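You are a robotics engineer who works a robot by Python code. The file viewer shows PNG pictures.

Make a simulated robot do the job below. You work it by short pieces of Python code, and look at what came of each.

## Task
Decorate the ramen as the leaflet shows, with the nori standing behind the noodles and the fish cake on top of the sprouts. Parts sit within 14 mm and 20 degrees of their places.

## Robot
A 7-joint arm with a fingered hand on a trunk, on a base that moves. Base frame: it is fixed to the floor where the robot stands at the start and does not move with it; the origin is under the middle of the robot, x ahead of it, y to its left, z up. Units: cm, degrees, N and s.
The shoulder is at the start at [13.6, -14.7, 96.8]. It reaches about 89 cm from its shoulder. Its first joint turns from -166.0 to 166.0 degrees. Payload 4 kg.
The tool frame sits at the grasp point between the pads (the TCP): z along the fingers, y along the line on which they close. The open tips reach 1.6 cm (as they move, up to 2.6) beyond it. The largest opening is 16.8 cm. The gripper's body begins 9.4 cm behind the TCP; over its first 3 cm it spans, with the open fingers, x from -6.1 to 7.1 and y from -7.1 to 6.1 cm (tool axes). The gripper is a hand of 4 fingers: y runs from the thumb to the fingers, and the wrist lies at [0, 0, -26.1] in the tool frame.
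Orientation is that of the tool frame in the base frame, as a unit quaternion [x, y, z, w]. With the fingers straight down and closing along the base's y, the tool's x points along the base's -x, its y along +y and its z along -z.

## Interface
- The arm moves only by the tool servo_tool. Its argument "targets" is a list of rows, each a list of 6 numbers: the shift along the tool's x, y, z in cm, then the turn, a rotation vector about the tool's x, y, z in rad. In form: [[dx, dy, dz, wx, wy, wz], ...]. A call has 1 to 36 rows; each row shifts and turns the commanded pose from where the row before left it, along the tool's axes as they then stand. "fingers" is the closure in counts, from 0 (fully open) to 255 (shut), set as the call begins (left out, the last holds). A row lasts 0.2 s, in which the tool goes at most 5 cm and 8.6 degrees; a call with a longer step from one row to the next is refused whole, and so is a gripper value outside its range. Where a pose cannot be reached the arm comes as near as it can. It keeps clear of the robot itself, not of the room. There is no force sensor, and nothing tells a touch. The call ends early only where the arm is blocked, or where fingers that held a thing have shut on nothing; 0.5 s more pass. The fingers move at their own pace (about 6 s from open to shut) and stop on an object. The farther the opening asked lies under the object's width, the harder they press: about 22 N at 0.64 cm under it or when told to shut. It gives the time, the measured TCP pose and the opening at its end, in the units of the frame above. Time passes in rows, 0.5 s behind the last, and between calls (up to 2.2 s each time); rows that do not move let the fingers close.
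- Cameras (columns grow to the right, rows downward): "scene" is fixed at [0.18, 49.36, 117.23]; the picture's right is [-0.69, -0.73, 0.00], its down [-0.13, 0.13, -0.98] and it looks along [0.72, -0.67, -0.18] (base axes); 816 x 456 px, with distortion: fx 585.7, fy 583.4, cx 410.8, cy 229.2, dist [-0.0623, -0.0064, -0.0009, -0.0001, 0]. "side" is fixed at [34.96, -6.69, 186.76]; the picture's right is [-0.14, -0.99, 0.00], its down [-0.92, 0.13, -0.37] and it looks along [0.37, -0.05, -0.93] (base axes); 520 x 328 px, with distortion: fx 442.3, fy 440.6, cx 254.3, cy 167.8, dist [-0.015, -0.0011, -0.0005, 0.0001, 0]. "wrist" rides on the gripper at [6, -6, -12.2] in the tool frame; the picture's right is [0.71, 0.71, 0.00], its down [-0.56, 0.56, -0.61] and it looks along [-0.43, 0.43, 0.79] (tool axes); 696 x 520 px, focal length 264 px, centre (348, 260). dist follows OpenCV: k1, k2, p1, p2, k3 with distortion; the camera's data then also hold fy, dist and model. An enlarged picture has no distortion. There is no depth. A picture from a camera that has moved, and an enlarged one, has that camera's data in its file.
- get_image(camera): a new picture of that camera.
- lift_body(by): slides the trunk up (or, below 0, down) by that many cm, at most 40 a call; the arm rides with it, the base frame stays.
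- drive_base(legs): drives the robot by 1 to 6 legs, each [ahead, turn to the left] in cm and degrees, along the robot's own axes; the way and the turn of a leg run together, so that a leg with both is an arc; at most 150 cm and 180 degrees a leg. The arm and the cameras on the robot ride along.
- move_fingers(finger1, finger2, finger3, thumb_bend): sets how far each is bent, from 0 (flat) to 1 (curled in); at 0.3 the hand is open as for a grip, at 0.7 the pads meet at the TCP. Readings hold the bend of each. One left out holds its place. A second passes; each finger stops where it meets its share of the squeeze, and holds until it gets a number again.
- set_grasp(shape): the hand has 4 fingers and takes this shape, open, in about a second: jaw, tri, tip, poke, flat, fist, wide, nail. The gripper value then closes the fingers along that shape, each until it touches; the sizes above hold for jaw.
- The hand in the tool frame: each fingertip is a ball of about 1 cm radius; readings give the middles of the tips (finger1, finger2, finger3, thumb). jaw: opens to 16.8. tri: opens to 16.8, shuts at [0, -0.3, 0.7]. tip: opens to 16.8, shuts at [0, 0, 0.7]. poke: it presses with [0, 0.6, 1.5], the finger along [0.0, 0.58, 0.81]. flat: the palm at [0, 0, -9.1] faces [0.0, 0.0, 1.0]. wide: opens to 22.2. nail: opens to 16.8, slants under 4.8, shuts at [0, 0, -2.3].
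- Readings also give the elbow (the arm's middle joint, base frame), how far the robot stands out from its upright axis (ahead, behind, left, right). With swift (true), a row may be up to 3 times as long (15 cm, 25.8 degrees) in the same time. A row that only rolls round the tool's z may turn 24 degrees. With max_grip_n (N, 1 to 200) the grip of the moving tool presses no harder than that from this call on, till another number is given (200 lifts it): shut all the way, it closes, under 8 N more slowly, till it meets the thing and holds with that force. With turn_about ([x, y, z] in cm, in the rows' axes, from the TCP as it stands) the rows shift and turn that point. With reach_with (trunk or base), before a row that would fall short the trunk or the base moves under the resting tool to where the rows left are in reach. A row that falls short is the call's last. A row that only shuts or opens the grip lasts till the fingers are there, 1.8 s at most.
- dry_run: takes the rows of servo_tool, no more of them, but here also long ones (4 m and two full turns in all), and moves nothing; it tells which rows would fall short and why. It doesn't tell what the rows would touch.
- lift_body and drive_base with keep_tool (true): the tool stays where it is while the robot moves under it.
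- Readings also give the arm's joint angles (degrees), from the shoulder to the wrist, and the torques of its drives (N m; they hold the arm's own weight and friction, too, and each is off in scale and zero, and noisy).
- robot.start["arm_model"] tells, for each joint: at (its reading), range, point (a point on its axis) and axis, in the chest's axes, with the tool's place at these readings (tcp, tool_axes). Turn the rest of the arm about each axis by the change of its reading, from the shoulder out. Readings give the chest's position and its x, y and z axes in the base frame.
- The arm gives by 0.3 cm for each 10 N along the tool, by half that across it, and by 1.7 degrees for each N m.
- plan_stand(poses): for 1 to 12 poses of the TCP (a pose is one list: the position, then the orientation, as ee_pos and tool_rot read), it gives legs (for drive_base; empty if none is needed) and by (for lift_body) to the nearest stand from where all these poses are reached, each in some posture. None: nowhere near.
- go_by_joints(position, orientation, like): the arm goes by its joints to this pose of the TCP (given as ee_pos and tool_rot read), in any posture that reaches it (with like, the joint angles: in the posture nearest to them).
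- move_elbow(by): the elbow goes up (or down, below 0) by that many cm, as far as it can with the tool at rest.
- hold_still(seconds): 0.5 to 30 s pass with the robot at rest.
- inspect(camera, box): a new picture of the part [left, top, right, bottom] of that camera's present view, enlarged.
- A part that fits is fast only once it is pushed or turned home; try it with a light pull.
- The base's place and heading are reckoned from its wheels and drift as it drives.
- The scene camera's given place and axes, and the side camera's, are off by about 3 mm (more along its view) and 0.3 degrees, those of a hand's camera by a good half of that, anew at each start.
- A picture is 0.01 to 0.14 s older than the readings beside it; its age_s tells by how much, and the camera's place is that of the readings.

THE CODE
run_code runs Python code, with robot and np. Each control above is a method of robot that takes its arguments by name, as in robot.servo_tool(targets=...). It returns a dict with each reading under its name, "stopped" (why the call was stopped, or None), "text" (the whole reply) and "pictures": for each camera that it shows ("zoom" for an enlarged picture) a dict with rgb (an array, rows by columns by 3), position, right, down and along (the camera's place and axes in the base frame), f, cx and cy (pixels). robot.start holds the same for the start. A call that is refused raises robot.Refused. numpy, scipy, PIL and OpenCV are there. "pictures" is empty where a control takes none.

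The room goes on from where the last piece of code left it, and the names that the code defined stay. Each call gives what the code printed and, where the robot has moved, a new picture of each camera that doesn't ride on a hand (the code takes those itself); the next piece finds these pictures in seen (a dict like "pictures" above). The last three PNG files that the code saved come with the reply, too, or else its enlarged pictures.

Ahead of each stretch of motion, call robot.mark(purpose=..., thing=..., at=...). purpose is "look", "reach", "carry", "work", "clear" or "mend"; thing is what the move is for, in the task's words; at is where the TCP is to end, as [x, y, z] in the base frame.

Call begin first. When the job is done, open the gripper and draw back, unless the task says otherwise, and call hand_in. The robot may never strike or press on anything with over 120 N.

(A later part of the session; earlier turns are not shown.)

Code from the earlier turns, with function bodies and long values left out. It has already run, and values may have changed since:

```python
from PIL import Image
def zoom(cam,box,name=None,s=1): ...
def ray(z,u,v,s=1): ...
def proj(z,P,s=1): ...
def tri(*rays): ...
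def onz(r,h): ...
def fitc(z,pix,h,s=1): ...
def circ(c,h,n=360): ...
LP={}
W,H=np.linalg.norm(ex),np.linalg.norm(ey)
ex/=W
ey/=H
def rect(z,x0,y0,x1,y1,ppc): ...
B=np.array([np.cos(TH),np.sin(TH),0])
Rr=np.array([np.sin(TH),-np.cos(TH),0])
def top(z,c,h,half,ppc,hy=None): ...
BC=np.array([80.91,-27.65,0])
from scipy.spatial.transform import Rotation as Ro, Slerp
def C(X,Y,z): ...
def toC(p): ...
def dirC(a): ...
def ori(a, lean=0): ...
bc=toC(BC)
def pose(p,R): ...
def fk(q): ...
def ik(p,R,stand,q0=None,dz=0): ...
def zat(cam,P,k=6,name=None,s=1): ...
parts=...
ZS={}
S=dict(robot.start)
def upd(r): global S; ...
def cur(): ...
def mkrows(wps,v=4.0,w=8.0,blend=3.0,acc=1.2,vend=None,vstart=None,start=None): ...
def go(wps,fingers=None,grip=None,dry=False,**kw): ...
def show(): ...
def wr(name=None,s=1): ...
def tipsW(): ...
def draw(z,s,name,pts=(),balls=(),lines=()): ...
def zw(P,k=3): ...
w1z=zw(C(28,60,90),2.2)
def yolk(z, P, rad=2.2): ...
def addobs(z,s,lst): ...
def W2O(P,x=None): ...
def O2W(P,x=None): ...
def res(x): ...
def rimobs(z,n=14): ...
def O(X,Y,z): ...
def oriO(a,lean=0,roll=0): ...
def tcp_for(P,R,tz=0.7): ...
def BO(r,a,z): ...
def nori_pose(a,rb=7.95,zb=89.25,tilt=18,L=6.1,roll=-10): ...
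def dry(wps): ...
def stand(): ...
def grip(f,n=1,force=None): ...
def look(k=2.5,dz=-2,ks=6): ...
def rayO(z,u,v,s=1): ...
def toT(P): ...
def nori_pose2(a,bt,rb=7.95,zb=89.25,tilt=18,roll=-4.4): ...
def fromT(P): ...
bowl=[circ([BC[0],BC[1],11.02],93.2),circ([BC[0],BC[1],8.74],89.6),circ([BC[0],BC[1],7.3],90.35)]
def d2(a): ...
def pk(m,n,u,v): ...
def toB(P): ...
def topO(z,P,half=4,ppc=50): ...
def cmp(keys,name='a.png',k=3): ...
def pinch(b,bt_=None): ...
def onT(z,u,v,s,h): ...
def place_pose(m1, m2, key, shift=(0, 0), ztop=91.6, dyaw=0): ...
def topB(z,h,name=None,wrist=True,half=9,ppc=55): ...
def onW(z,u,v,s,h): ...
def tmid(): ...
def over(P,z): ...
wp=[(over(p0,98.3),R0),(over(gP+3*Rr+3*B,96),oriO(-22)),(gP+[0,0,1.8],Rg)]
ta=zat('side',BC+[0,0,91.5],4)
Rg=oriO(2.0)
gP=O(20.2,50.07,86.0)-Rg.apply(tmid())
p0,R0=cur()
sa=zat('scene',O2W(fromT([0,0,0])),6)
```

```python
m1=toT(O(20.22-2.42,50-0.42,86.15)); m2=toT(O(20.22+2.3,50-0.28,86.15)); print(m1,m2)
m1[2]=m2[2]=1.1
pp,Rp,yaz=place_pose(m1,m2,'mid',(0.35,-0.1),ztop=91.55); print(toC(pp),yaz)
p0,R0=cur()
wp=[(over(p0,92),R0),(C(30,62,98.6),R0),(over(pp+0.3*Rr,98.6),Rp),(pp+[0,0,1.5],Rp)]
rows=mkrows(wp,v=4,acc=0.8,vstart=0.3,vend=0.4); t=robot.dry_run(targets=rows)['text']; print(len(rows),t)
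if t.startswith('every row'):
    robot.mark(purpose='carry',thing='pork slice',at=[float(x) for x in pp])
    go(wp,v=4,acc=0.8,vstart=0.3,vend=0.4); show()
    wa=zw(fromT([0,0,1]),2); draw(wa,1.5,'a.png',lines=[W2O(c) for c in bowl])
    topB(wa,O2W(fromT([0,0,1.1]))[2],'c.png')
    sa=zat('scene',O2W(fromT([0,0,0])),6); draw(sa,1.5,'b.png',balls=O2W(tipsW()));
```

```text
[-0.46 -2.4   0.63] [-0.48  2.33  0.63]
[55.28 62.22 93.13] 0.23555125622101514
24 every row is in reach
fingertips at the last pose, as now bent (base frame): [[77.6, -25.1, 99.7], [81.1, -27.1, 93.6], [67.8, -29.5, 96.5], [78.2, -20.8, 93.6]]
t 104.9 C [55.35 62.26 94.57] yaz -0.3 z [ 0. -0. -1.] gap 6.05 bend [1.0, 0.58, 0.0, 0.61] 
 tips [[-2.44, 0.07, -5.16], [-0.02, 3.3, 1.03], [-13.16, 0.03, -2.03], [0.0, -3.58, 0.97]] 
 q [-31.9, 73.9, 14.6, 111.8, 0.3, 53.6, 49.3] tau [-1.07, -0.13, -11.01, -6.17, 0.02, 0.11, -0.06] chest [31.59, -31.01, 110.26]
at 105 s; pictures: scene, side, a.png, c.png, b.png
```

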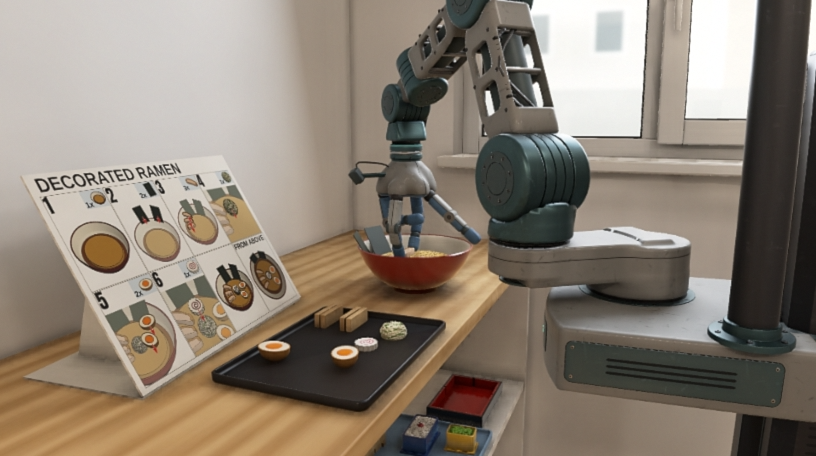

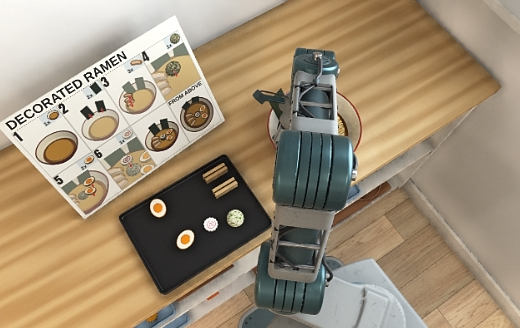

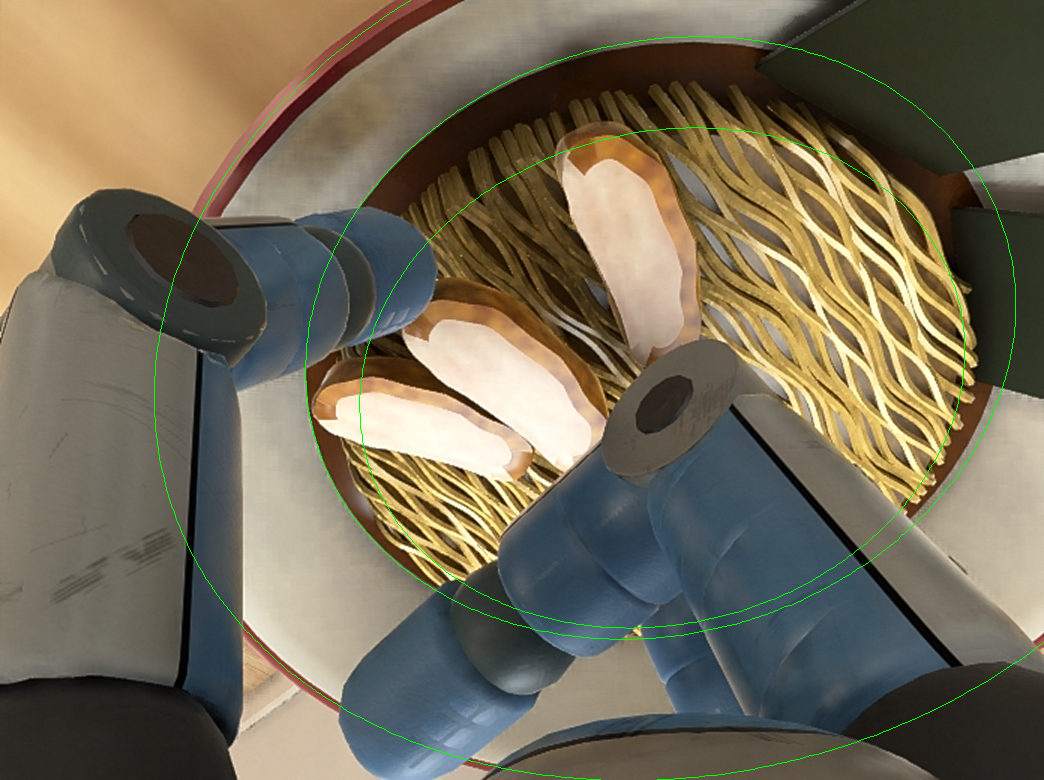

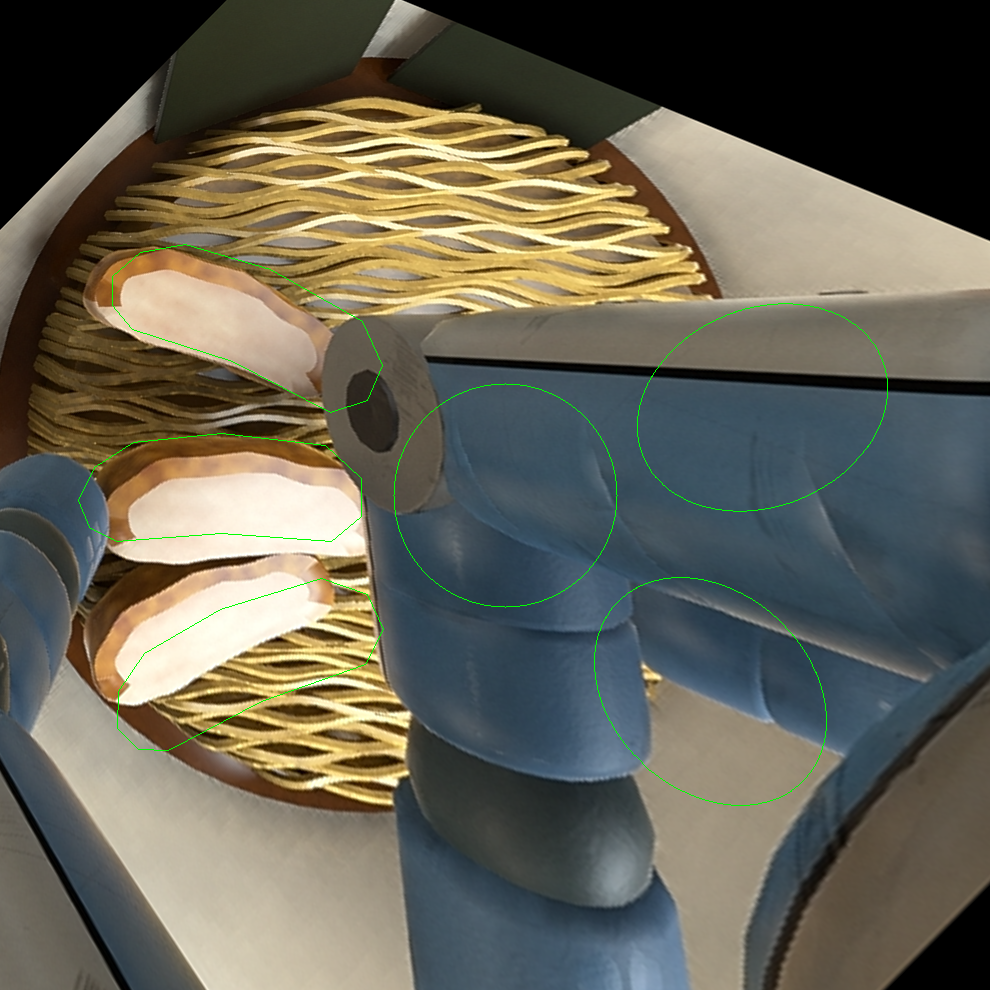

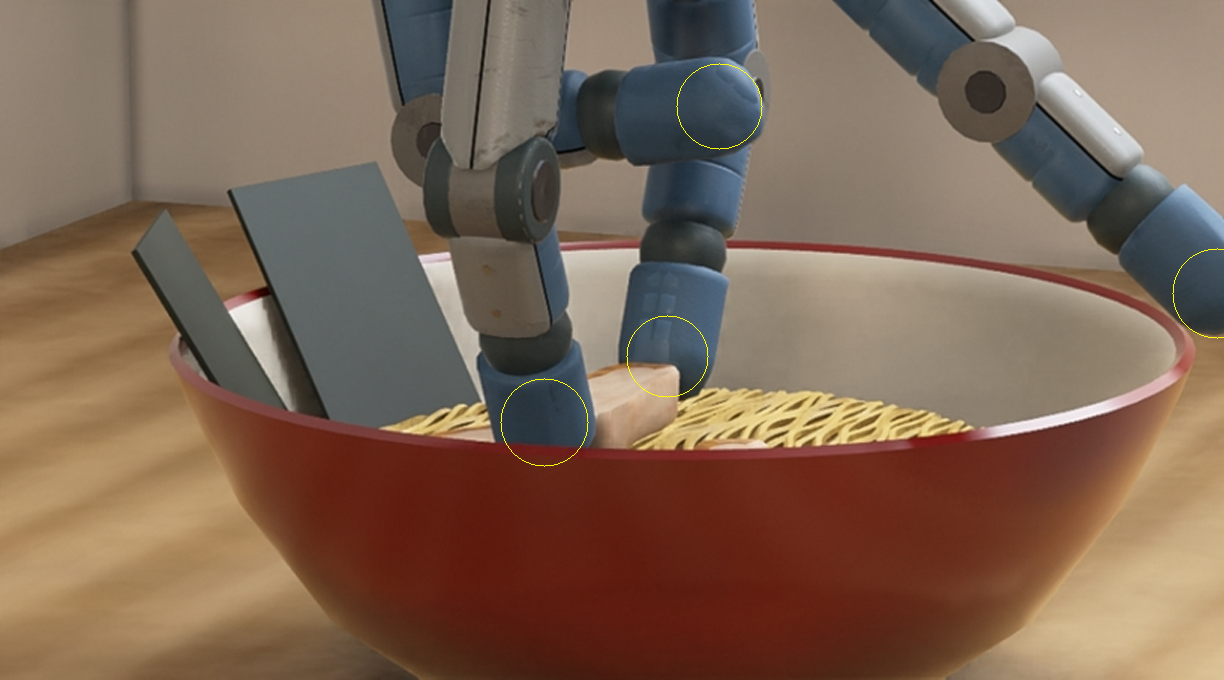

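```python
p0,R0=cur(); pp=over(p0+0.12*B,92.97)
go([(pp,R0)],v=0.7,acc=0.25); show()
wb=zw(fromT([0,0,1]),2); draw(wb,1.5,'a.png')
robot.mark(purpose='clear',thing='pork slice',at=[float(x) for x in pp+[0,0,6]])
pinch(0.572,0.565); show()
wc=zw(fromT([0,0,1]),2); draw(wc,1.5,'b.png'); topB(wc,91.55,'c.png');
```

```text
t 106.3 C [55.4  62.36 93.03] yaz -0.3 z [ 0.01  0.   -1.  ] gap 6.07 bend [1.0, 0.59, 0.0, 0.61] 
 tips [[-2.44, 0.07, -5.16], [0.08, 3.24, 0.92], [-13.16, 0.03, -2.03], [0.01, -3.52, 1.11]] 
 q [-31.8, 73.8, 16.5, 112.7, 0.5, 50.6, 49.3] tau [-1.17, -0.1, -9.37, -5.03, 0.01, 0.1, -0.01] chest [31.56, -31.02, 110.27]
107.7 [1.0, 0.59, 0.0, 0.56] [[-2.44, 0.07, -5.16], [0.08, 3.24, 0.92], [-13.16, 0.03, -2.03], [-0.04, -4.62, 1.06]]
t 107.7 C [55.42 62.34 92.96] yaz -0.3 z [ 0.01  0.   -1.  ] gap 6.54 bend [1.0, 0.59, 0.0, 0.56] 
 tips [[-2.44, 0.07, -5.16], [0.08, 3.24, 0.92], [-13.16, 0.03, -2.03], [-0.04, -4.62, 1.06]] 
 q [-31.8, 73.8, 16.6, 112.7, 0.5, 50.5, 49.2] tau [-0.93, -0.53, -9.42, -5.42, -0.33, 0.47, -0.07] chest [31.58, -31.03, 110.26]
at 108 s; pictures: scene, side, a.png, b.png, c.png
```

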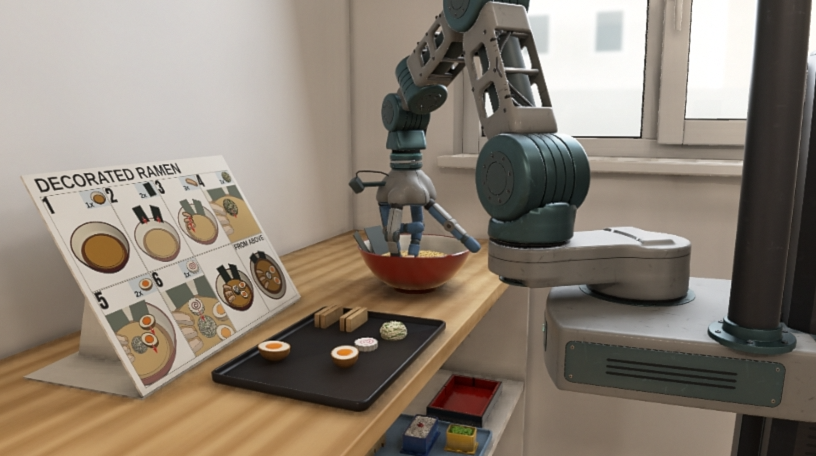

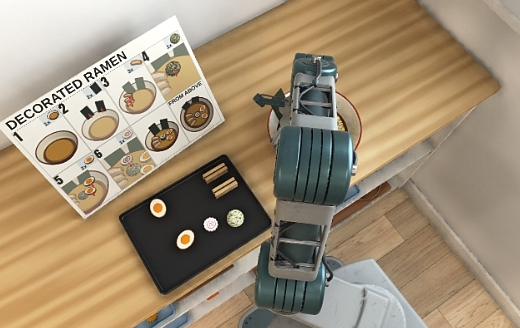

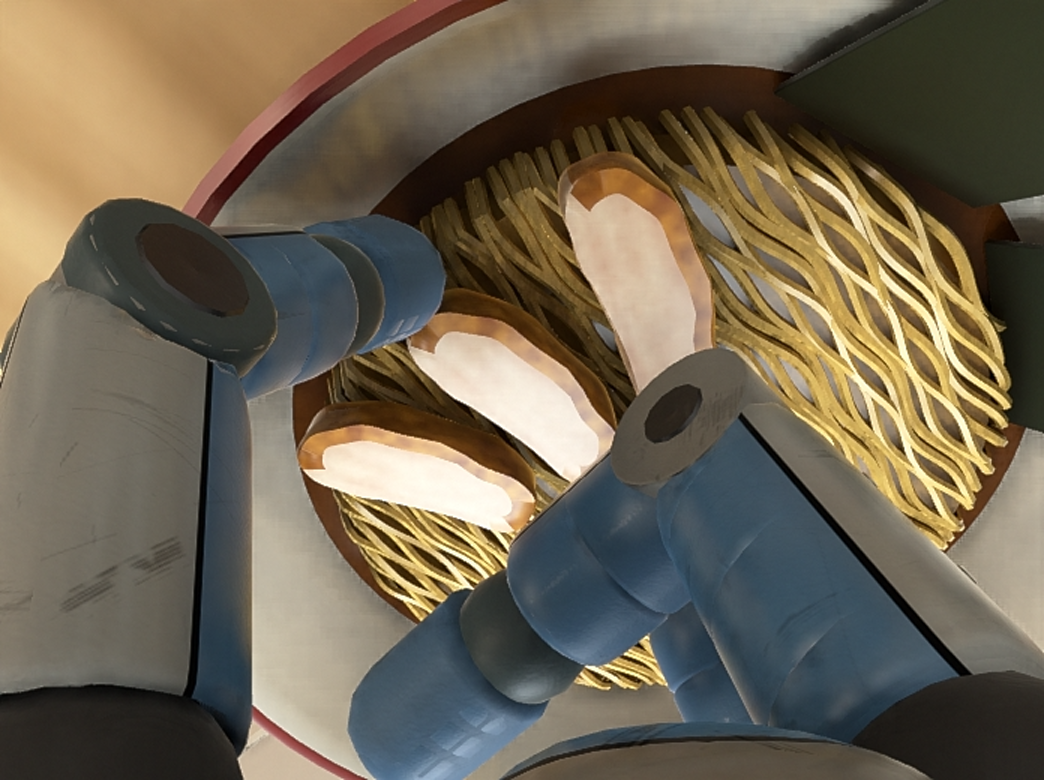

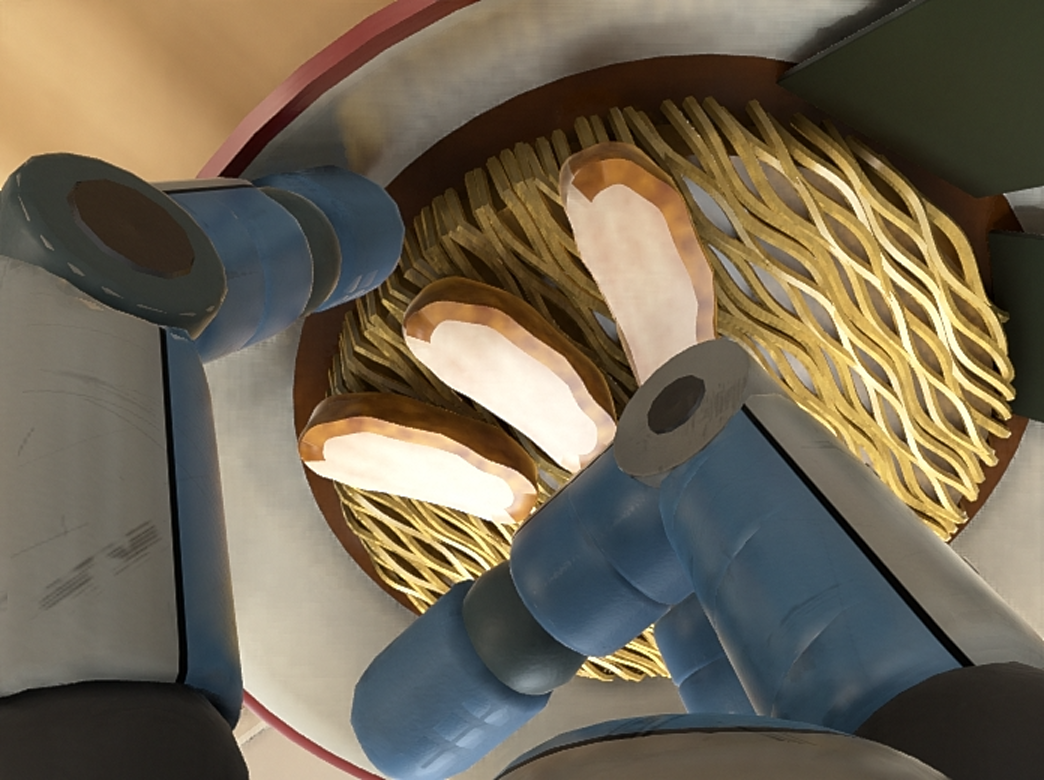

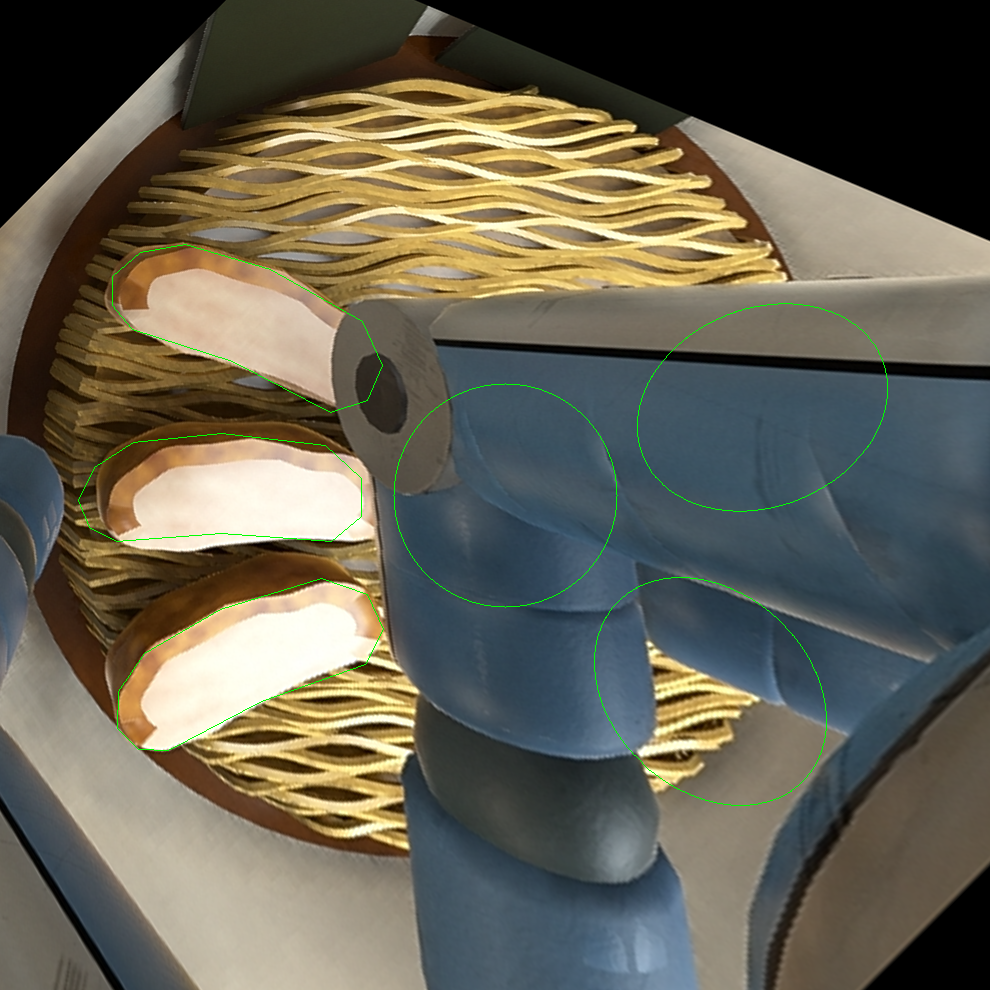

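```python
def lpt(x,y): return LP['TL']+x*ex+y*ey
z6=zat('scene',lpt(W*0.385,H*0.80),6); z4=zat('scene',lpt(W*0.86,H*0.33),6); z4s=zat('side',lpt(W*0.86,H*0.33),6); z6s=zat('side',lpt(W*0.385,H*0.80),6)
a=[rect(z,W*0.385-4,H*0.80-4,W*0.385+4,H*0.80+4,70) for z in (z6,z6s)]; b=[rect(z,W*0.86-4,H*0.35-4,W*0.86+4,H*0.35+4,70) for z in (z4,z4s)]
Image.fromarray(np.vstack([np.hstack([x[:560,:560] for x in a]),np.hstack([x[:560,:560] for x in b])])).save('a.png')
p=parts['spr']; Image.fromarray(np.hstack([top(ZS['spr'],C(*p),p[2],2.8,100),topO(w1z,C(*p),2.8,100)])).save('b.png')
```

```text
at 108 s; pictures: a.png, b.png
```

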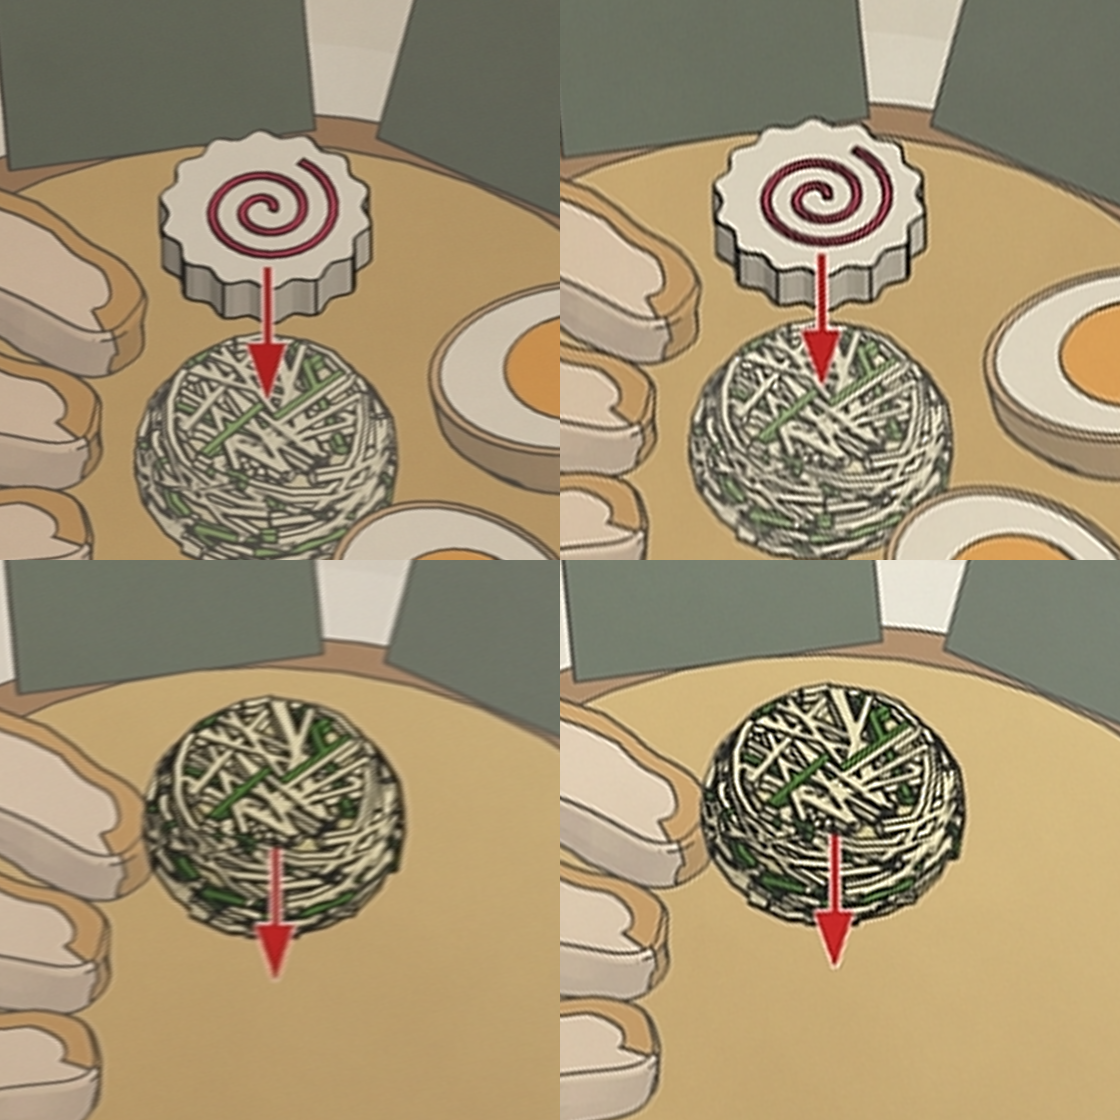

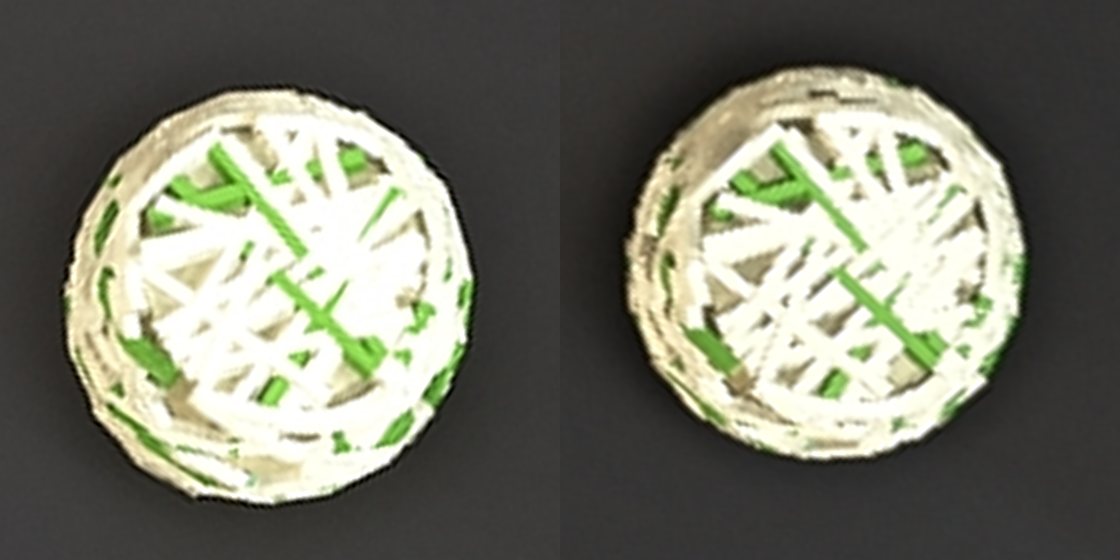

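```python
Rg=oriO(8); gP=O(32.16,54.8,86.05)-Rg.apply([0,0,0.8])
p0,R0=cur()
wp=[(p0+0.45*Rr+[0,0,1.2],R0),(over(p0+0.5*Rr,98.6),R0),(over(gP+3*Rr+3*B,96.5),Rg),(gP+[0,0,2.6],Rg)]
def clear_self(wp):
    p,R=cur(); q=np.array(S['joint angles']); out=[]
    for r in mkrows(wp):
        p=p+R.apply(r[:3]); R=R*Ro.from_rotvec(r[3:]); q,e=ik(p,R,stand(),q,5.53)
        st=stand(); sh=Ro.from_euler('z',st[2],degrees=True).apply(fk(q)[2][1])+[st[0],st[1],110.26]
        t=p+R.apply(S['fingertips'][2]); out.append((round(float(np.linalg.norm((t-sh)[:2])),1),int(t[2])))
    print(out,np.round(q))
clear_self(wp)
rows=mkrows(wp+[(gP,Rg)],v=4,acc=1.0,vstart=0.3,vend=0.5); t=robot.dry_run(targets=rows)['text']; print(len(rows),t)
```

```text
[(27.0, 95), (27.1, 97), (26.7, 99), (25.0, 100), (23.1, 99), (21.3, 99), (19.6, 99), (18.1, 98), (16.8, 96), (15.8, 94), (15.1, 92), (14.8, 91)] [-59.  73.   5. 137.  -0.  39.  70.]
20 every row is in reach
fingertips at the last pose, as now bent (base frame): [[62.3, -7.7, 92.7], [66.0, -9.1, 86.5], [53.2, -13.3, 89.5], [61.9, -2.5, 86.5]]
at 108 s; pictures: scene, side
```

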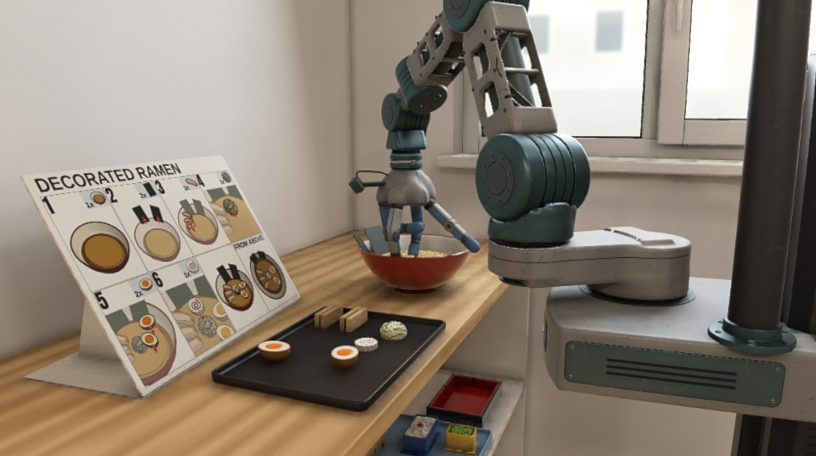

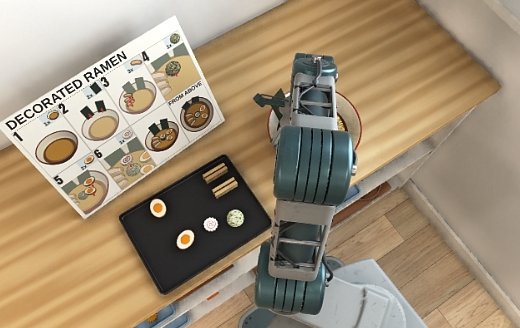

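```python
robot.mark(purpose='reach',thing='sprouts',at=[float(x) for x in gP])
go(wp,v=4,acc=1.0,vstart=0.3,vend=0.5); show()
pinch(0.592); show()
cmp(['spr'])
sa=zat('scene',O2W(fromT([0,0,1])),6); draw(sa,1.5,'b.png',balls=O2W(tipsW()))
ta=zat('side',BC+[0,0,91.5],4); topB(ta,91.55,'c.png',False);
```

```text
t 111.9 C [32.77 55.76 90.05] yaz 7.1 z [-0. -0. -1.] gap 5.93 bend [1.0, 0.57, 0.0, 0.56] 
 tips [[-2.44, 0.07, -5.16], [0.0, 3.7, 0.65], [-13.16, 0.03, -2.03], [-0.07, -3.88, 0.69]] 
 q [-60.2, 75.1, 5.4, 135.3, -0.3, 39.5, 69.4] tau [-0.77, -0.16, -8.09, -5.2, -0.1, 0.12, -0.03] chest [31.59, -30.79, 110.15]
112.7 [1.0, 0.59, 0.0, 0.59] [[-2.44, 0.07, -5.16], [-0.02, 3.3, 0.75], [-13.16, 0.03, -2.03], [0.01, -3.24, 0.7]]
t 112.7 C [32.79 55.76 90.06] yaz 7.1 z [-0.01 -0.01 -1.  ] gap 5.61 bend [1.0, 0.59, 0.0, 0.59] 
 tips [[-2.44, 0.07, -5.16], [-0.02, 3.3, 0.75], [-13.16, 0.03, -2.03], [0.01, -3.24, 0.7]] 
 q [-60.1, 75.1, 5.4, 135.3, -0.4, 39.6, 69.4] tau [-0.6, -0.22, -7.6, -5.46, 0.0, 0.16, -0.04] chest [31.6, -30.8, 110.15]
at 113 s; pictures: scene, side, a.png, b.png, c.png
```

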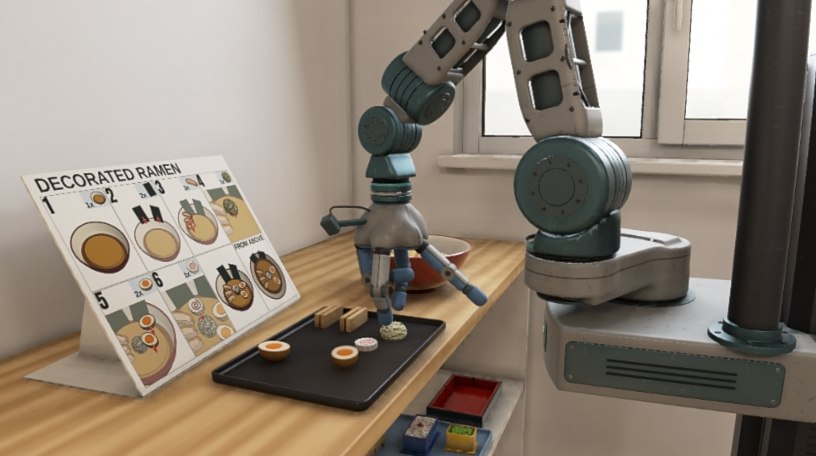

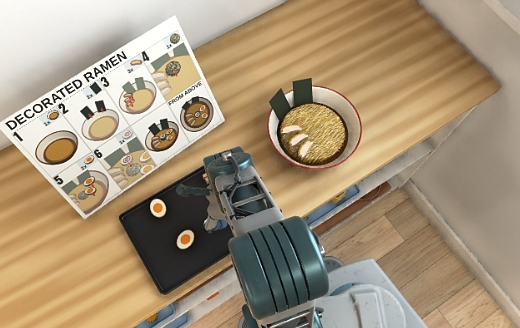

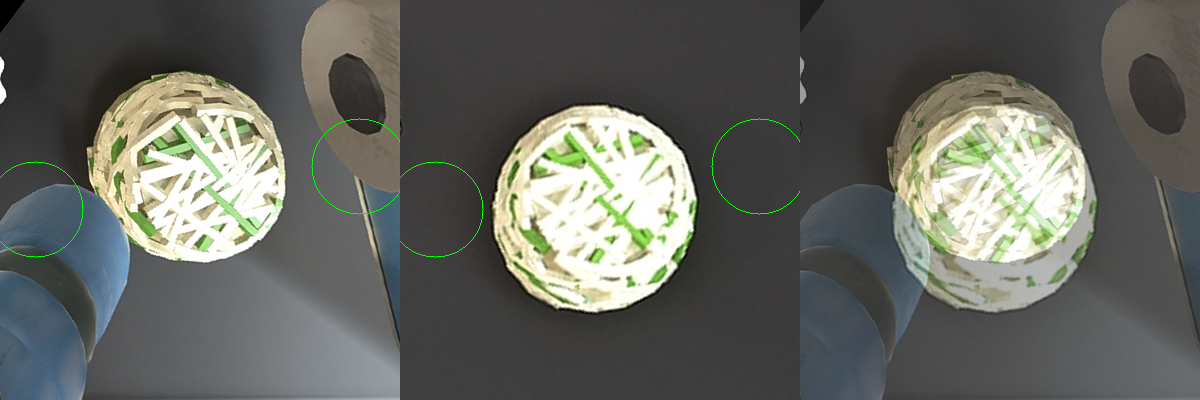

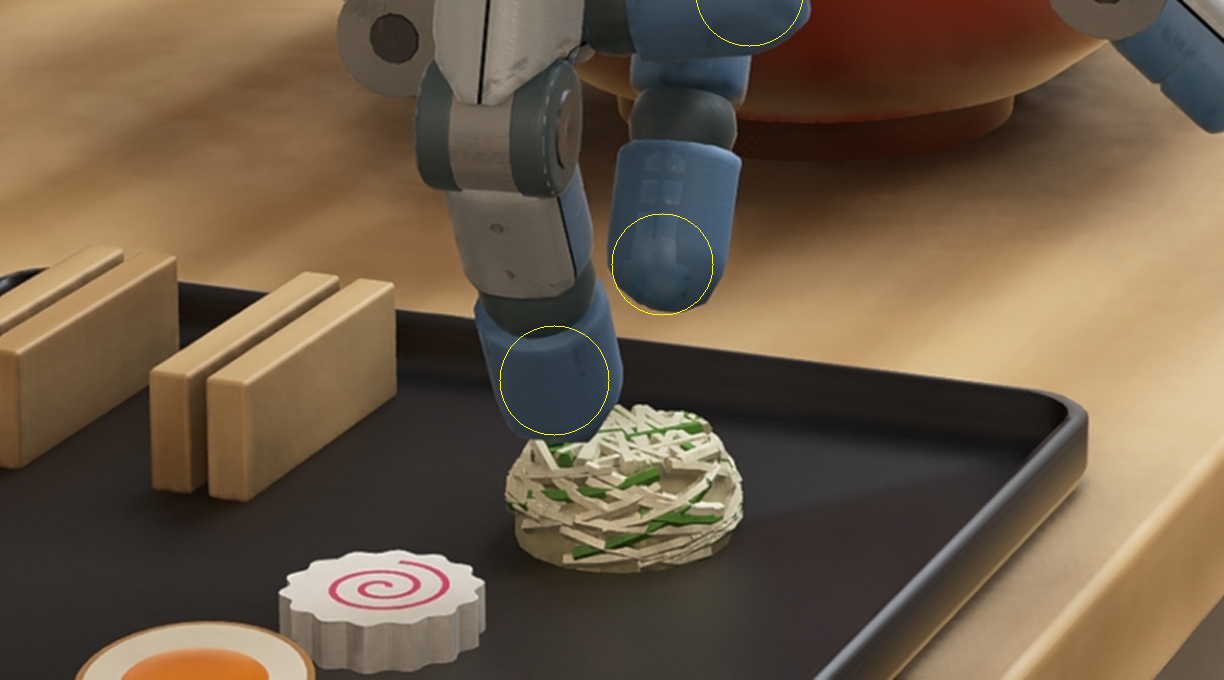

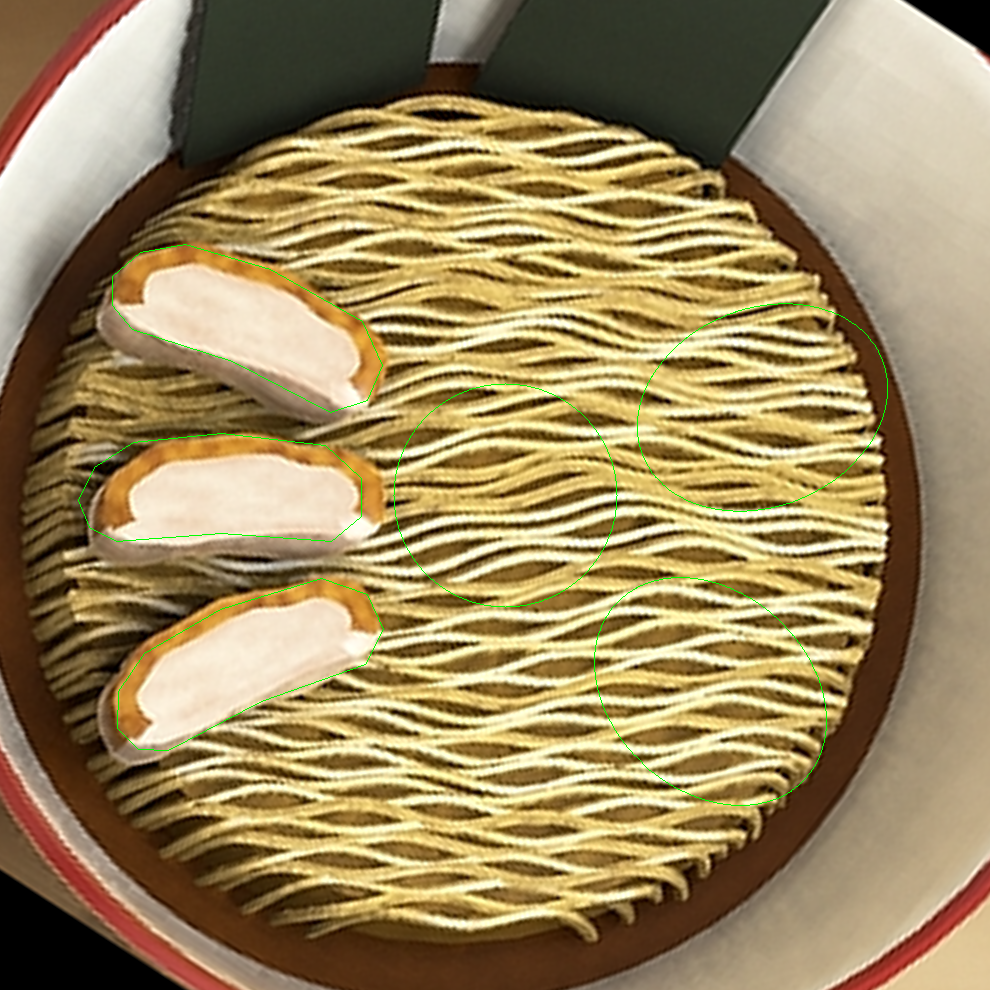

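```python
gP=O(32.26,54.92,86.15)-Rg.apply(tmid()); print(toC(gP))
go([(gP,Rg)],v=0.9,acc=0.3); show()
pinch(0.66); show()
cmp(['spr'])
sa=zat('scene',O2W(fromT([0,0,0])),6); draw(sa,1.5,'b.png',balls=O2W(tipsW()));
```

```text
[32.99 55.78 87.38]
t 114.4 C [32.78 55.6  87.36] yaz 7.2 z [ 0. -0. -1.] gap 5.61 bend [1.0, 0.59, 0.0, 0.59] 
 tips [[-2.44, 0.07, -5.16], [-0.02, 3.3, 0.75], [-13.16, 0.03, -2.03], [0.01, -3.24, 0.7]] 
 q [-59.9, 74.8, 9.7, 137.1, 0.2, 33.2, 69.1] tau [-0.14, -0.06, -7.83, -5.0, -0.01, -0.01, -0.07] chest [31.6, -30.79, 110.15]
115.6 [1.0, 0.6, 0.0, 0.64] [[-2.44, 0.07, -5.16], [0.06, 2.99, 0.9], [-13.16, 0.03, -2.03], [0.02, -2.6, 0.91]]
t 115.6 C [32.78 55.59 87.4 ] yaz 7.2 z [ 0. -0. -1.] gap 5.52 bend [1.0, 0.6, 0.0, 0.64] 
 tips [[-2.44, 0.07, -5.16], [0.06, 2.99, 0.9], [-13.16, 0.03, -2.03], [0.02, -2.6, 0.91]] 
 q [-59.9, 74.8, 9.6, 137.2, 0.1, 33.3, 69.1] tau [-0.7, -0.01, -8.11, -5.14, 0.15, 0.18, -0.02] chest [31.59, -30.8, 110.15]
at 116 s; pictures: scene, side, a.png, b.png
```

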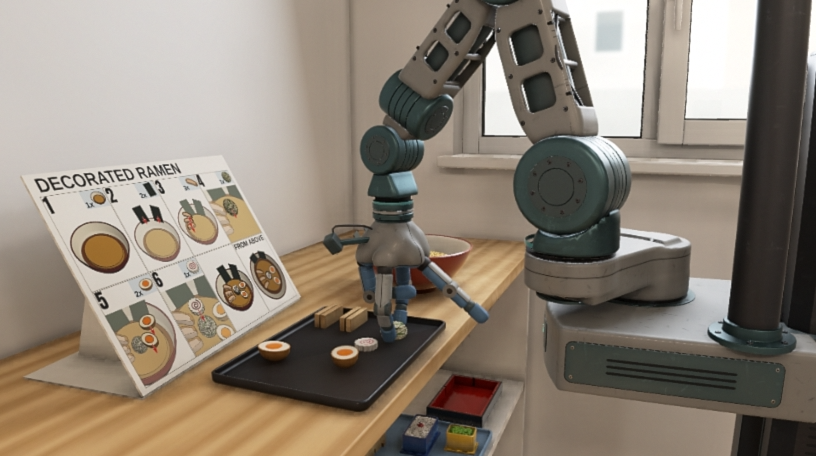

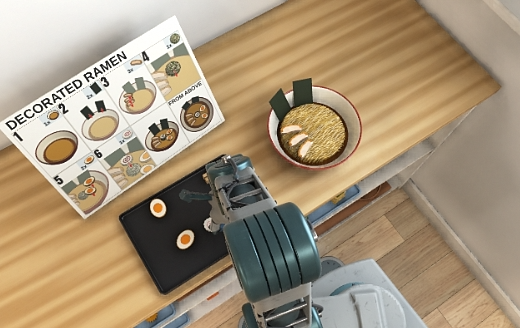

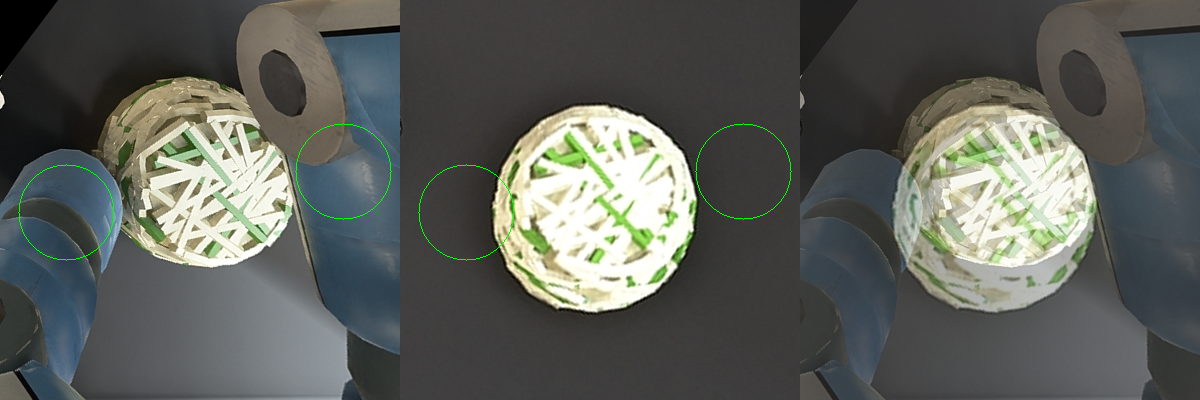

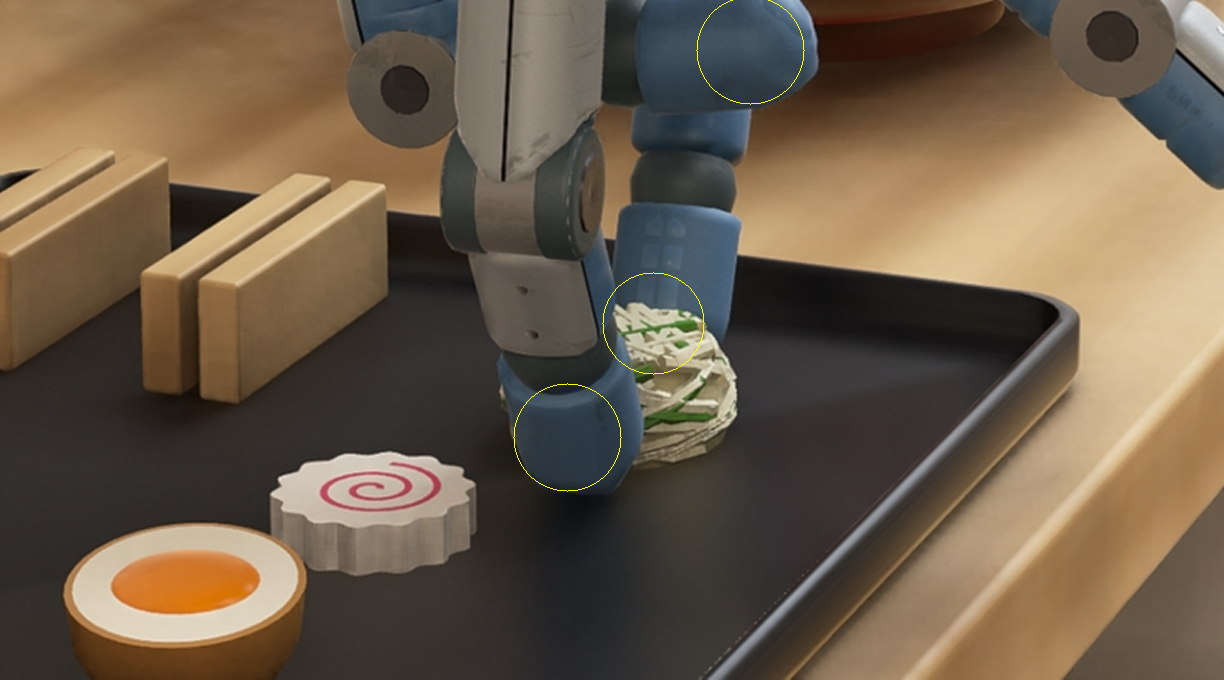

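```python
sp_t=np.array([0.0,0.2,toT(O(32.2,54.8,85.0))[2]]); print(sp_t)
Rp=oriO(-72); pp=O(bc[0]+0.35,bc[1],90.4)-Rp.apply(sp_t)
robot.mark(purpose='carry',thing='sprouts',at=[float(x) for x in pp])
wb=zoom('wrist',[250,170,450,320]); p0,R0=cur()
go([(p0+[0,0,3],R0)],v=1.5,acc=0.8,vstart=0.3); show()
wc=zoom('wrist',[250,170,450,320])
Image.fromarray(np.hstack([wb['rgb'],wc['rgb']])).save('a.png')
sa=zat('scene',O2W(fromT([0,0,0])),6); draw(sa,1.5,'b.png',balls=O2W(tipsW()));
```

```text
[0.   0.2  1.89]
t 117.0 C [32.84 55.66 90.37] yaz 7.2 z [ 0. -0. -1.] gap 5.21 bend [1.0, 0.58, 0.0, 0.65] 
 tips [[-2.44, 0.07, -5.16], [0.01, 3.22, 1.05], [-13.16, 0.03, -2.03], [-0.02, -2.15, 0.75]] 
 q [-60.0, 74.5, 4.4, 135.8, 0.2, 39.7, 69.4] tau [-0.07, -0.65, -7.41, -5.85, 0.13, 0.21, -0.02] chest [31.6, -30.8, 110.15]
at 117 s; pictures: scene, side, a.png, b.png
```

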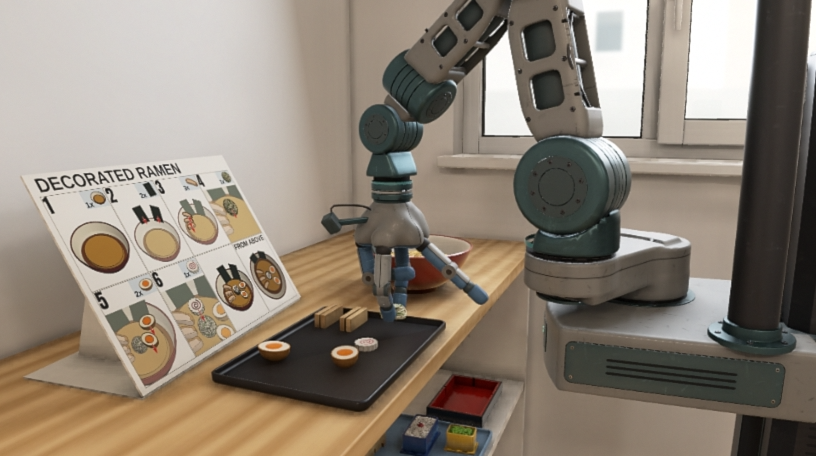

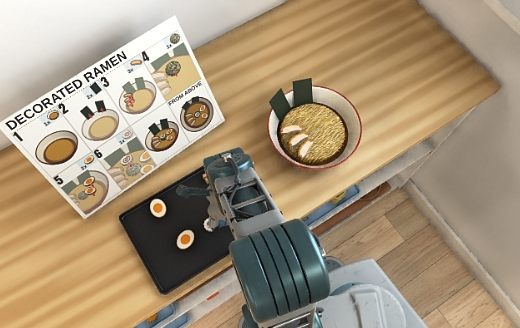

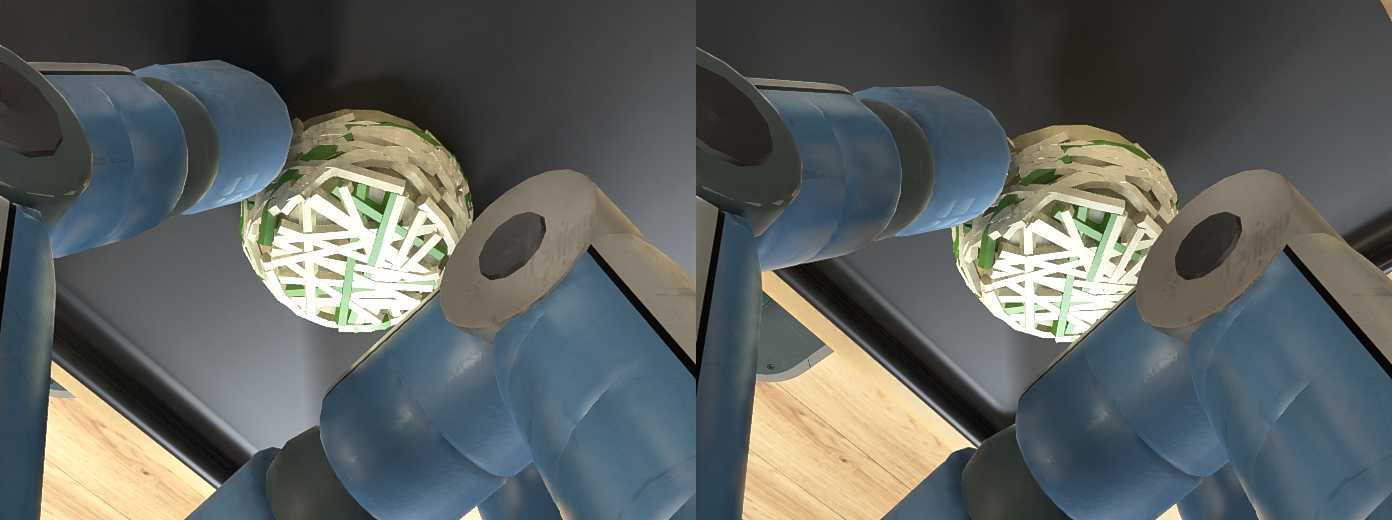

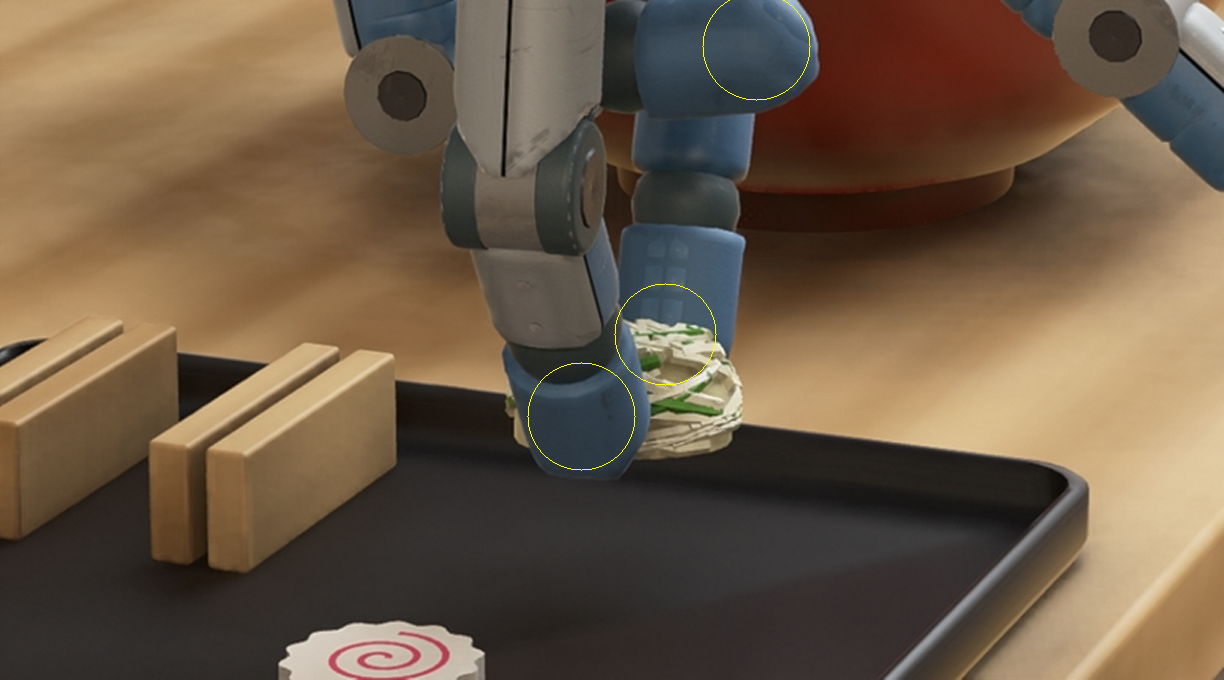

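```python
sp_t=np.array([0.0,0.42,2.05])
Rp=oriO(-72,-3); pp=O(bc[0]+0.35,bc[1],90.4)-Rp.apply(sp_t); print(toC(pp))
p0,R0=cur()
wp=[(over(p0+7*Rr+3*B,98.3),oriO(-15)),(over(pp,98.0),Rp),(pp+[0,0,1.3],Rp)]
rows=mkrows(wp,v=4.2,acc=1.0,vend=0.5); t=robot.dry_run(targets=rows)['text']; print(len(rows),t)
if t.startswith('every row'):
    go(wp,v=4.2,acc=1.0,vend=0.5); show()
    wd=zoom('wrist',[250,170,450,320]); Image.fromarray(np.hstack([wc['rgb'],wd['rgb']])).save('a.png')
    wa=zw(fromT([0,0,1]),2)
    topB(wa,O2W(fromT([0,0,0.05]))[2],'c.png')
    sa=zat('scene',O2W(fromT([0,0,0])),6); draw(sa,1.5,'b.png',balls=O2W(tipsW()));
```

```text
[60.08 62.88 92.9 ]
17 every row is in reach
fingertips at the last pose, as now bent (base frame): [[81.1, -26.3, 99.4], [80.0, -30.5, 93.2], [73.7, -18.5, 96.2], [84.0, -26.9, 93.4]]
t 120.9 C [60.25 63.03 94.08] yaz -72.5 z [ 0.01 -0.05 -1.  ] gap 5.21 bend [1.0, 0.58, 0.0, 0.65] 
 tips [[-2.44, 0.07, -5.16], [0.01, 3.22, 1.05], [-13.16, 0.03, -2.03], [-0.02, -2.15, 0.75]] 
 q [-30.1, 74.4, 23.2, 100.2, 4.8, 58.2, 115.6] tau [-1.27, 0.12, -11.99, -6.16, 0.07, 0.05, -0.03] chest [31.6, -30.81, 110.12]
at 121 s; pictures: scene, side, a.png, c.png, b.png
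```

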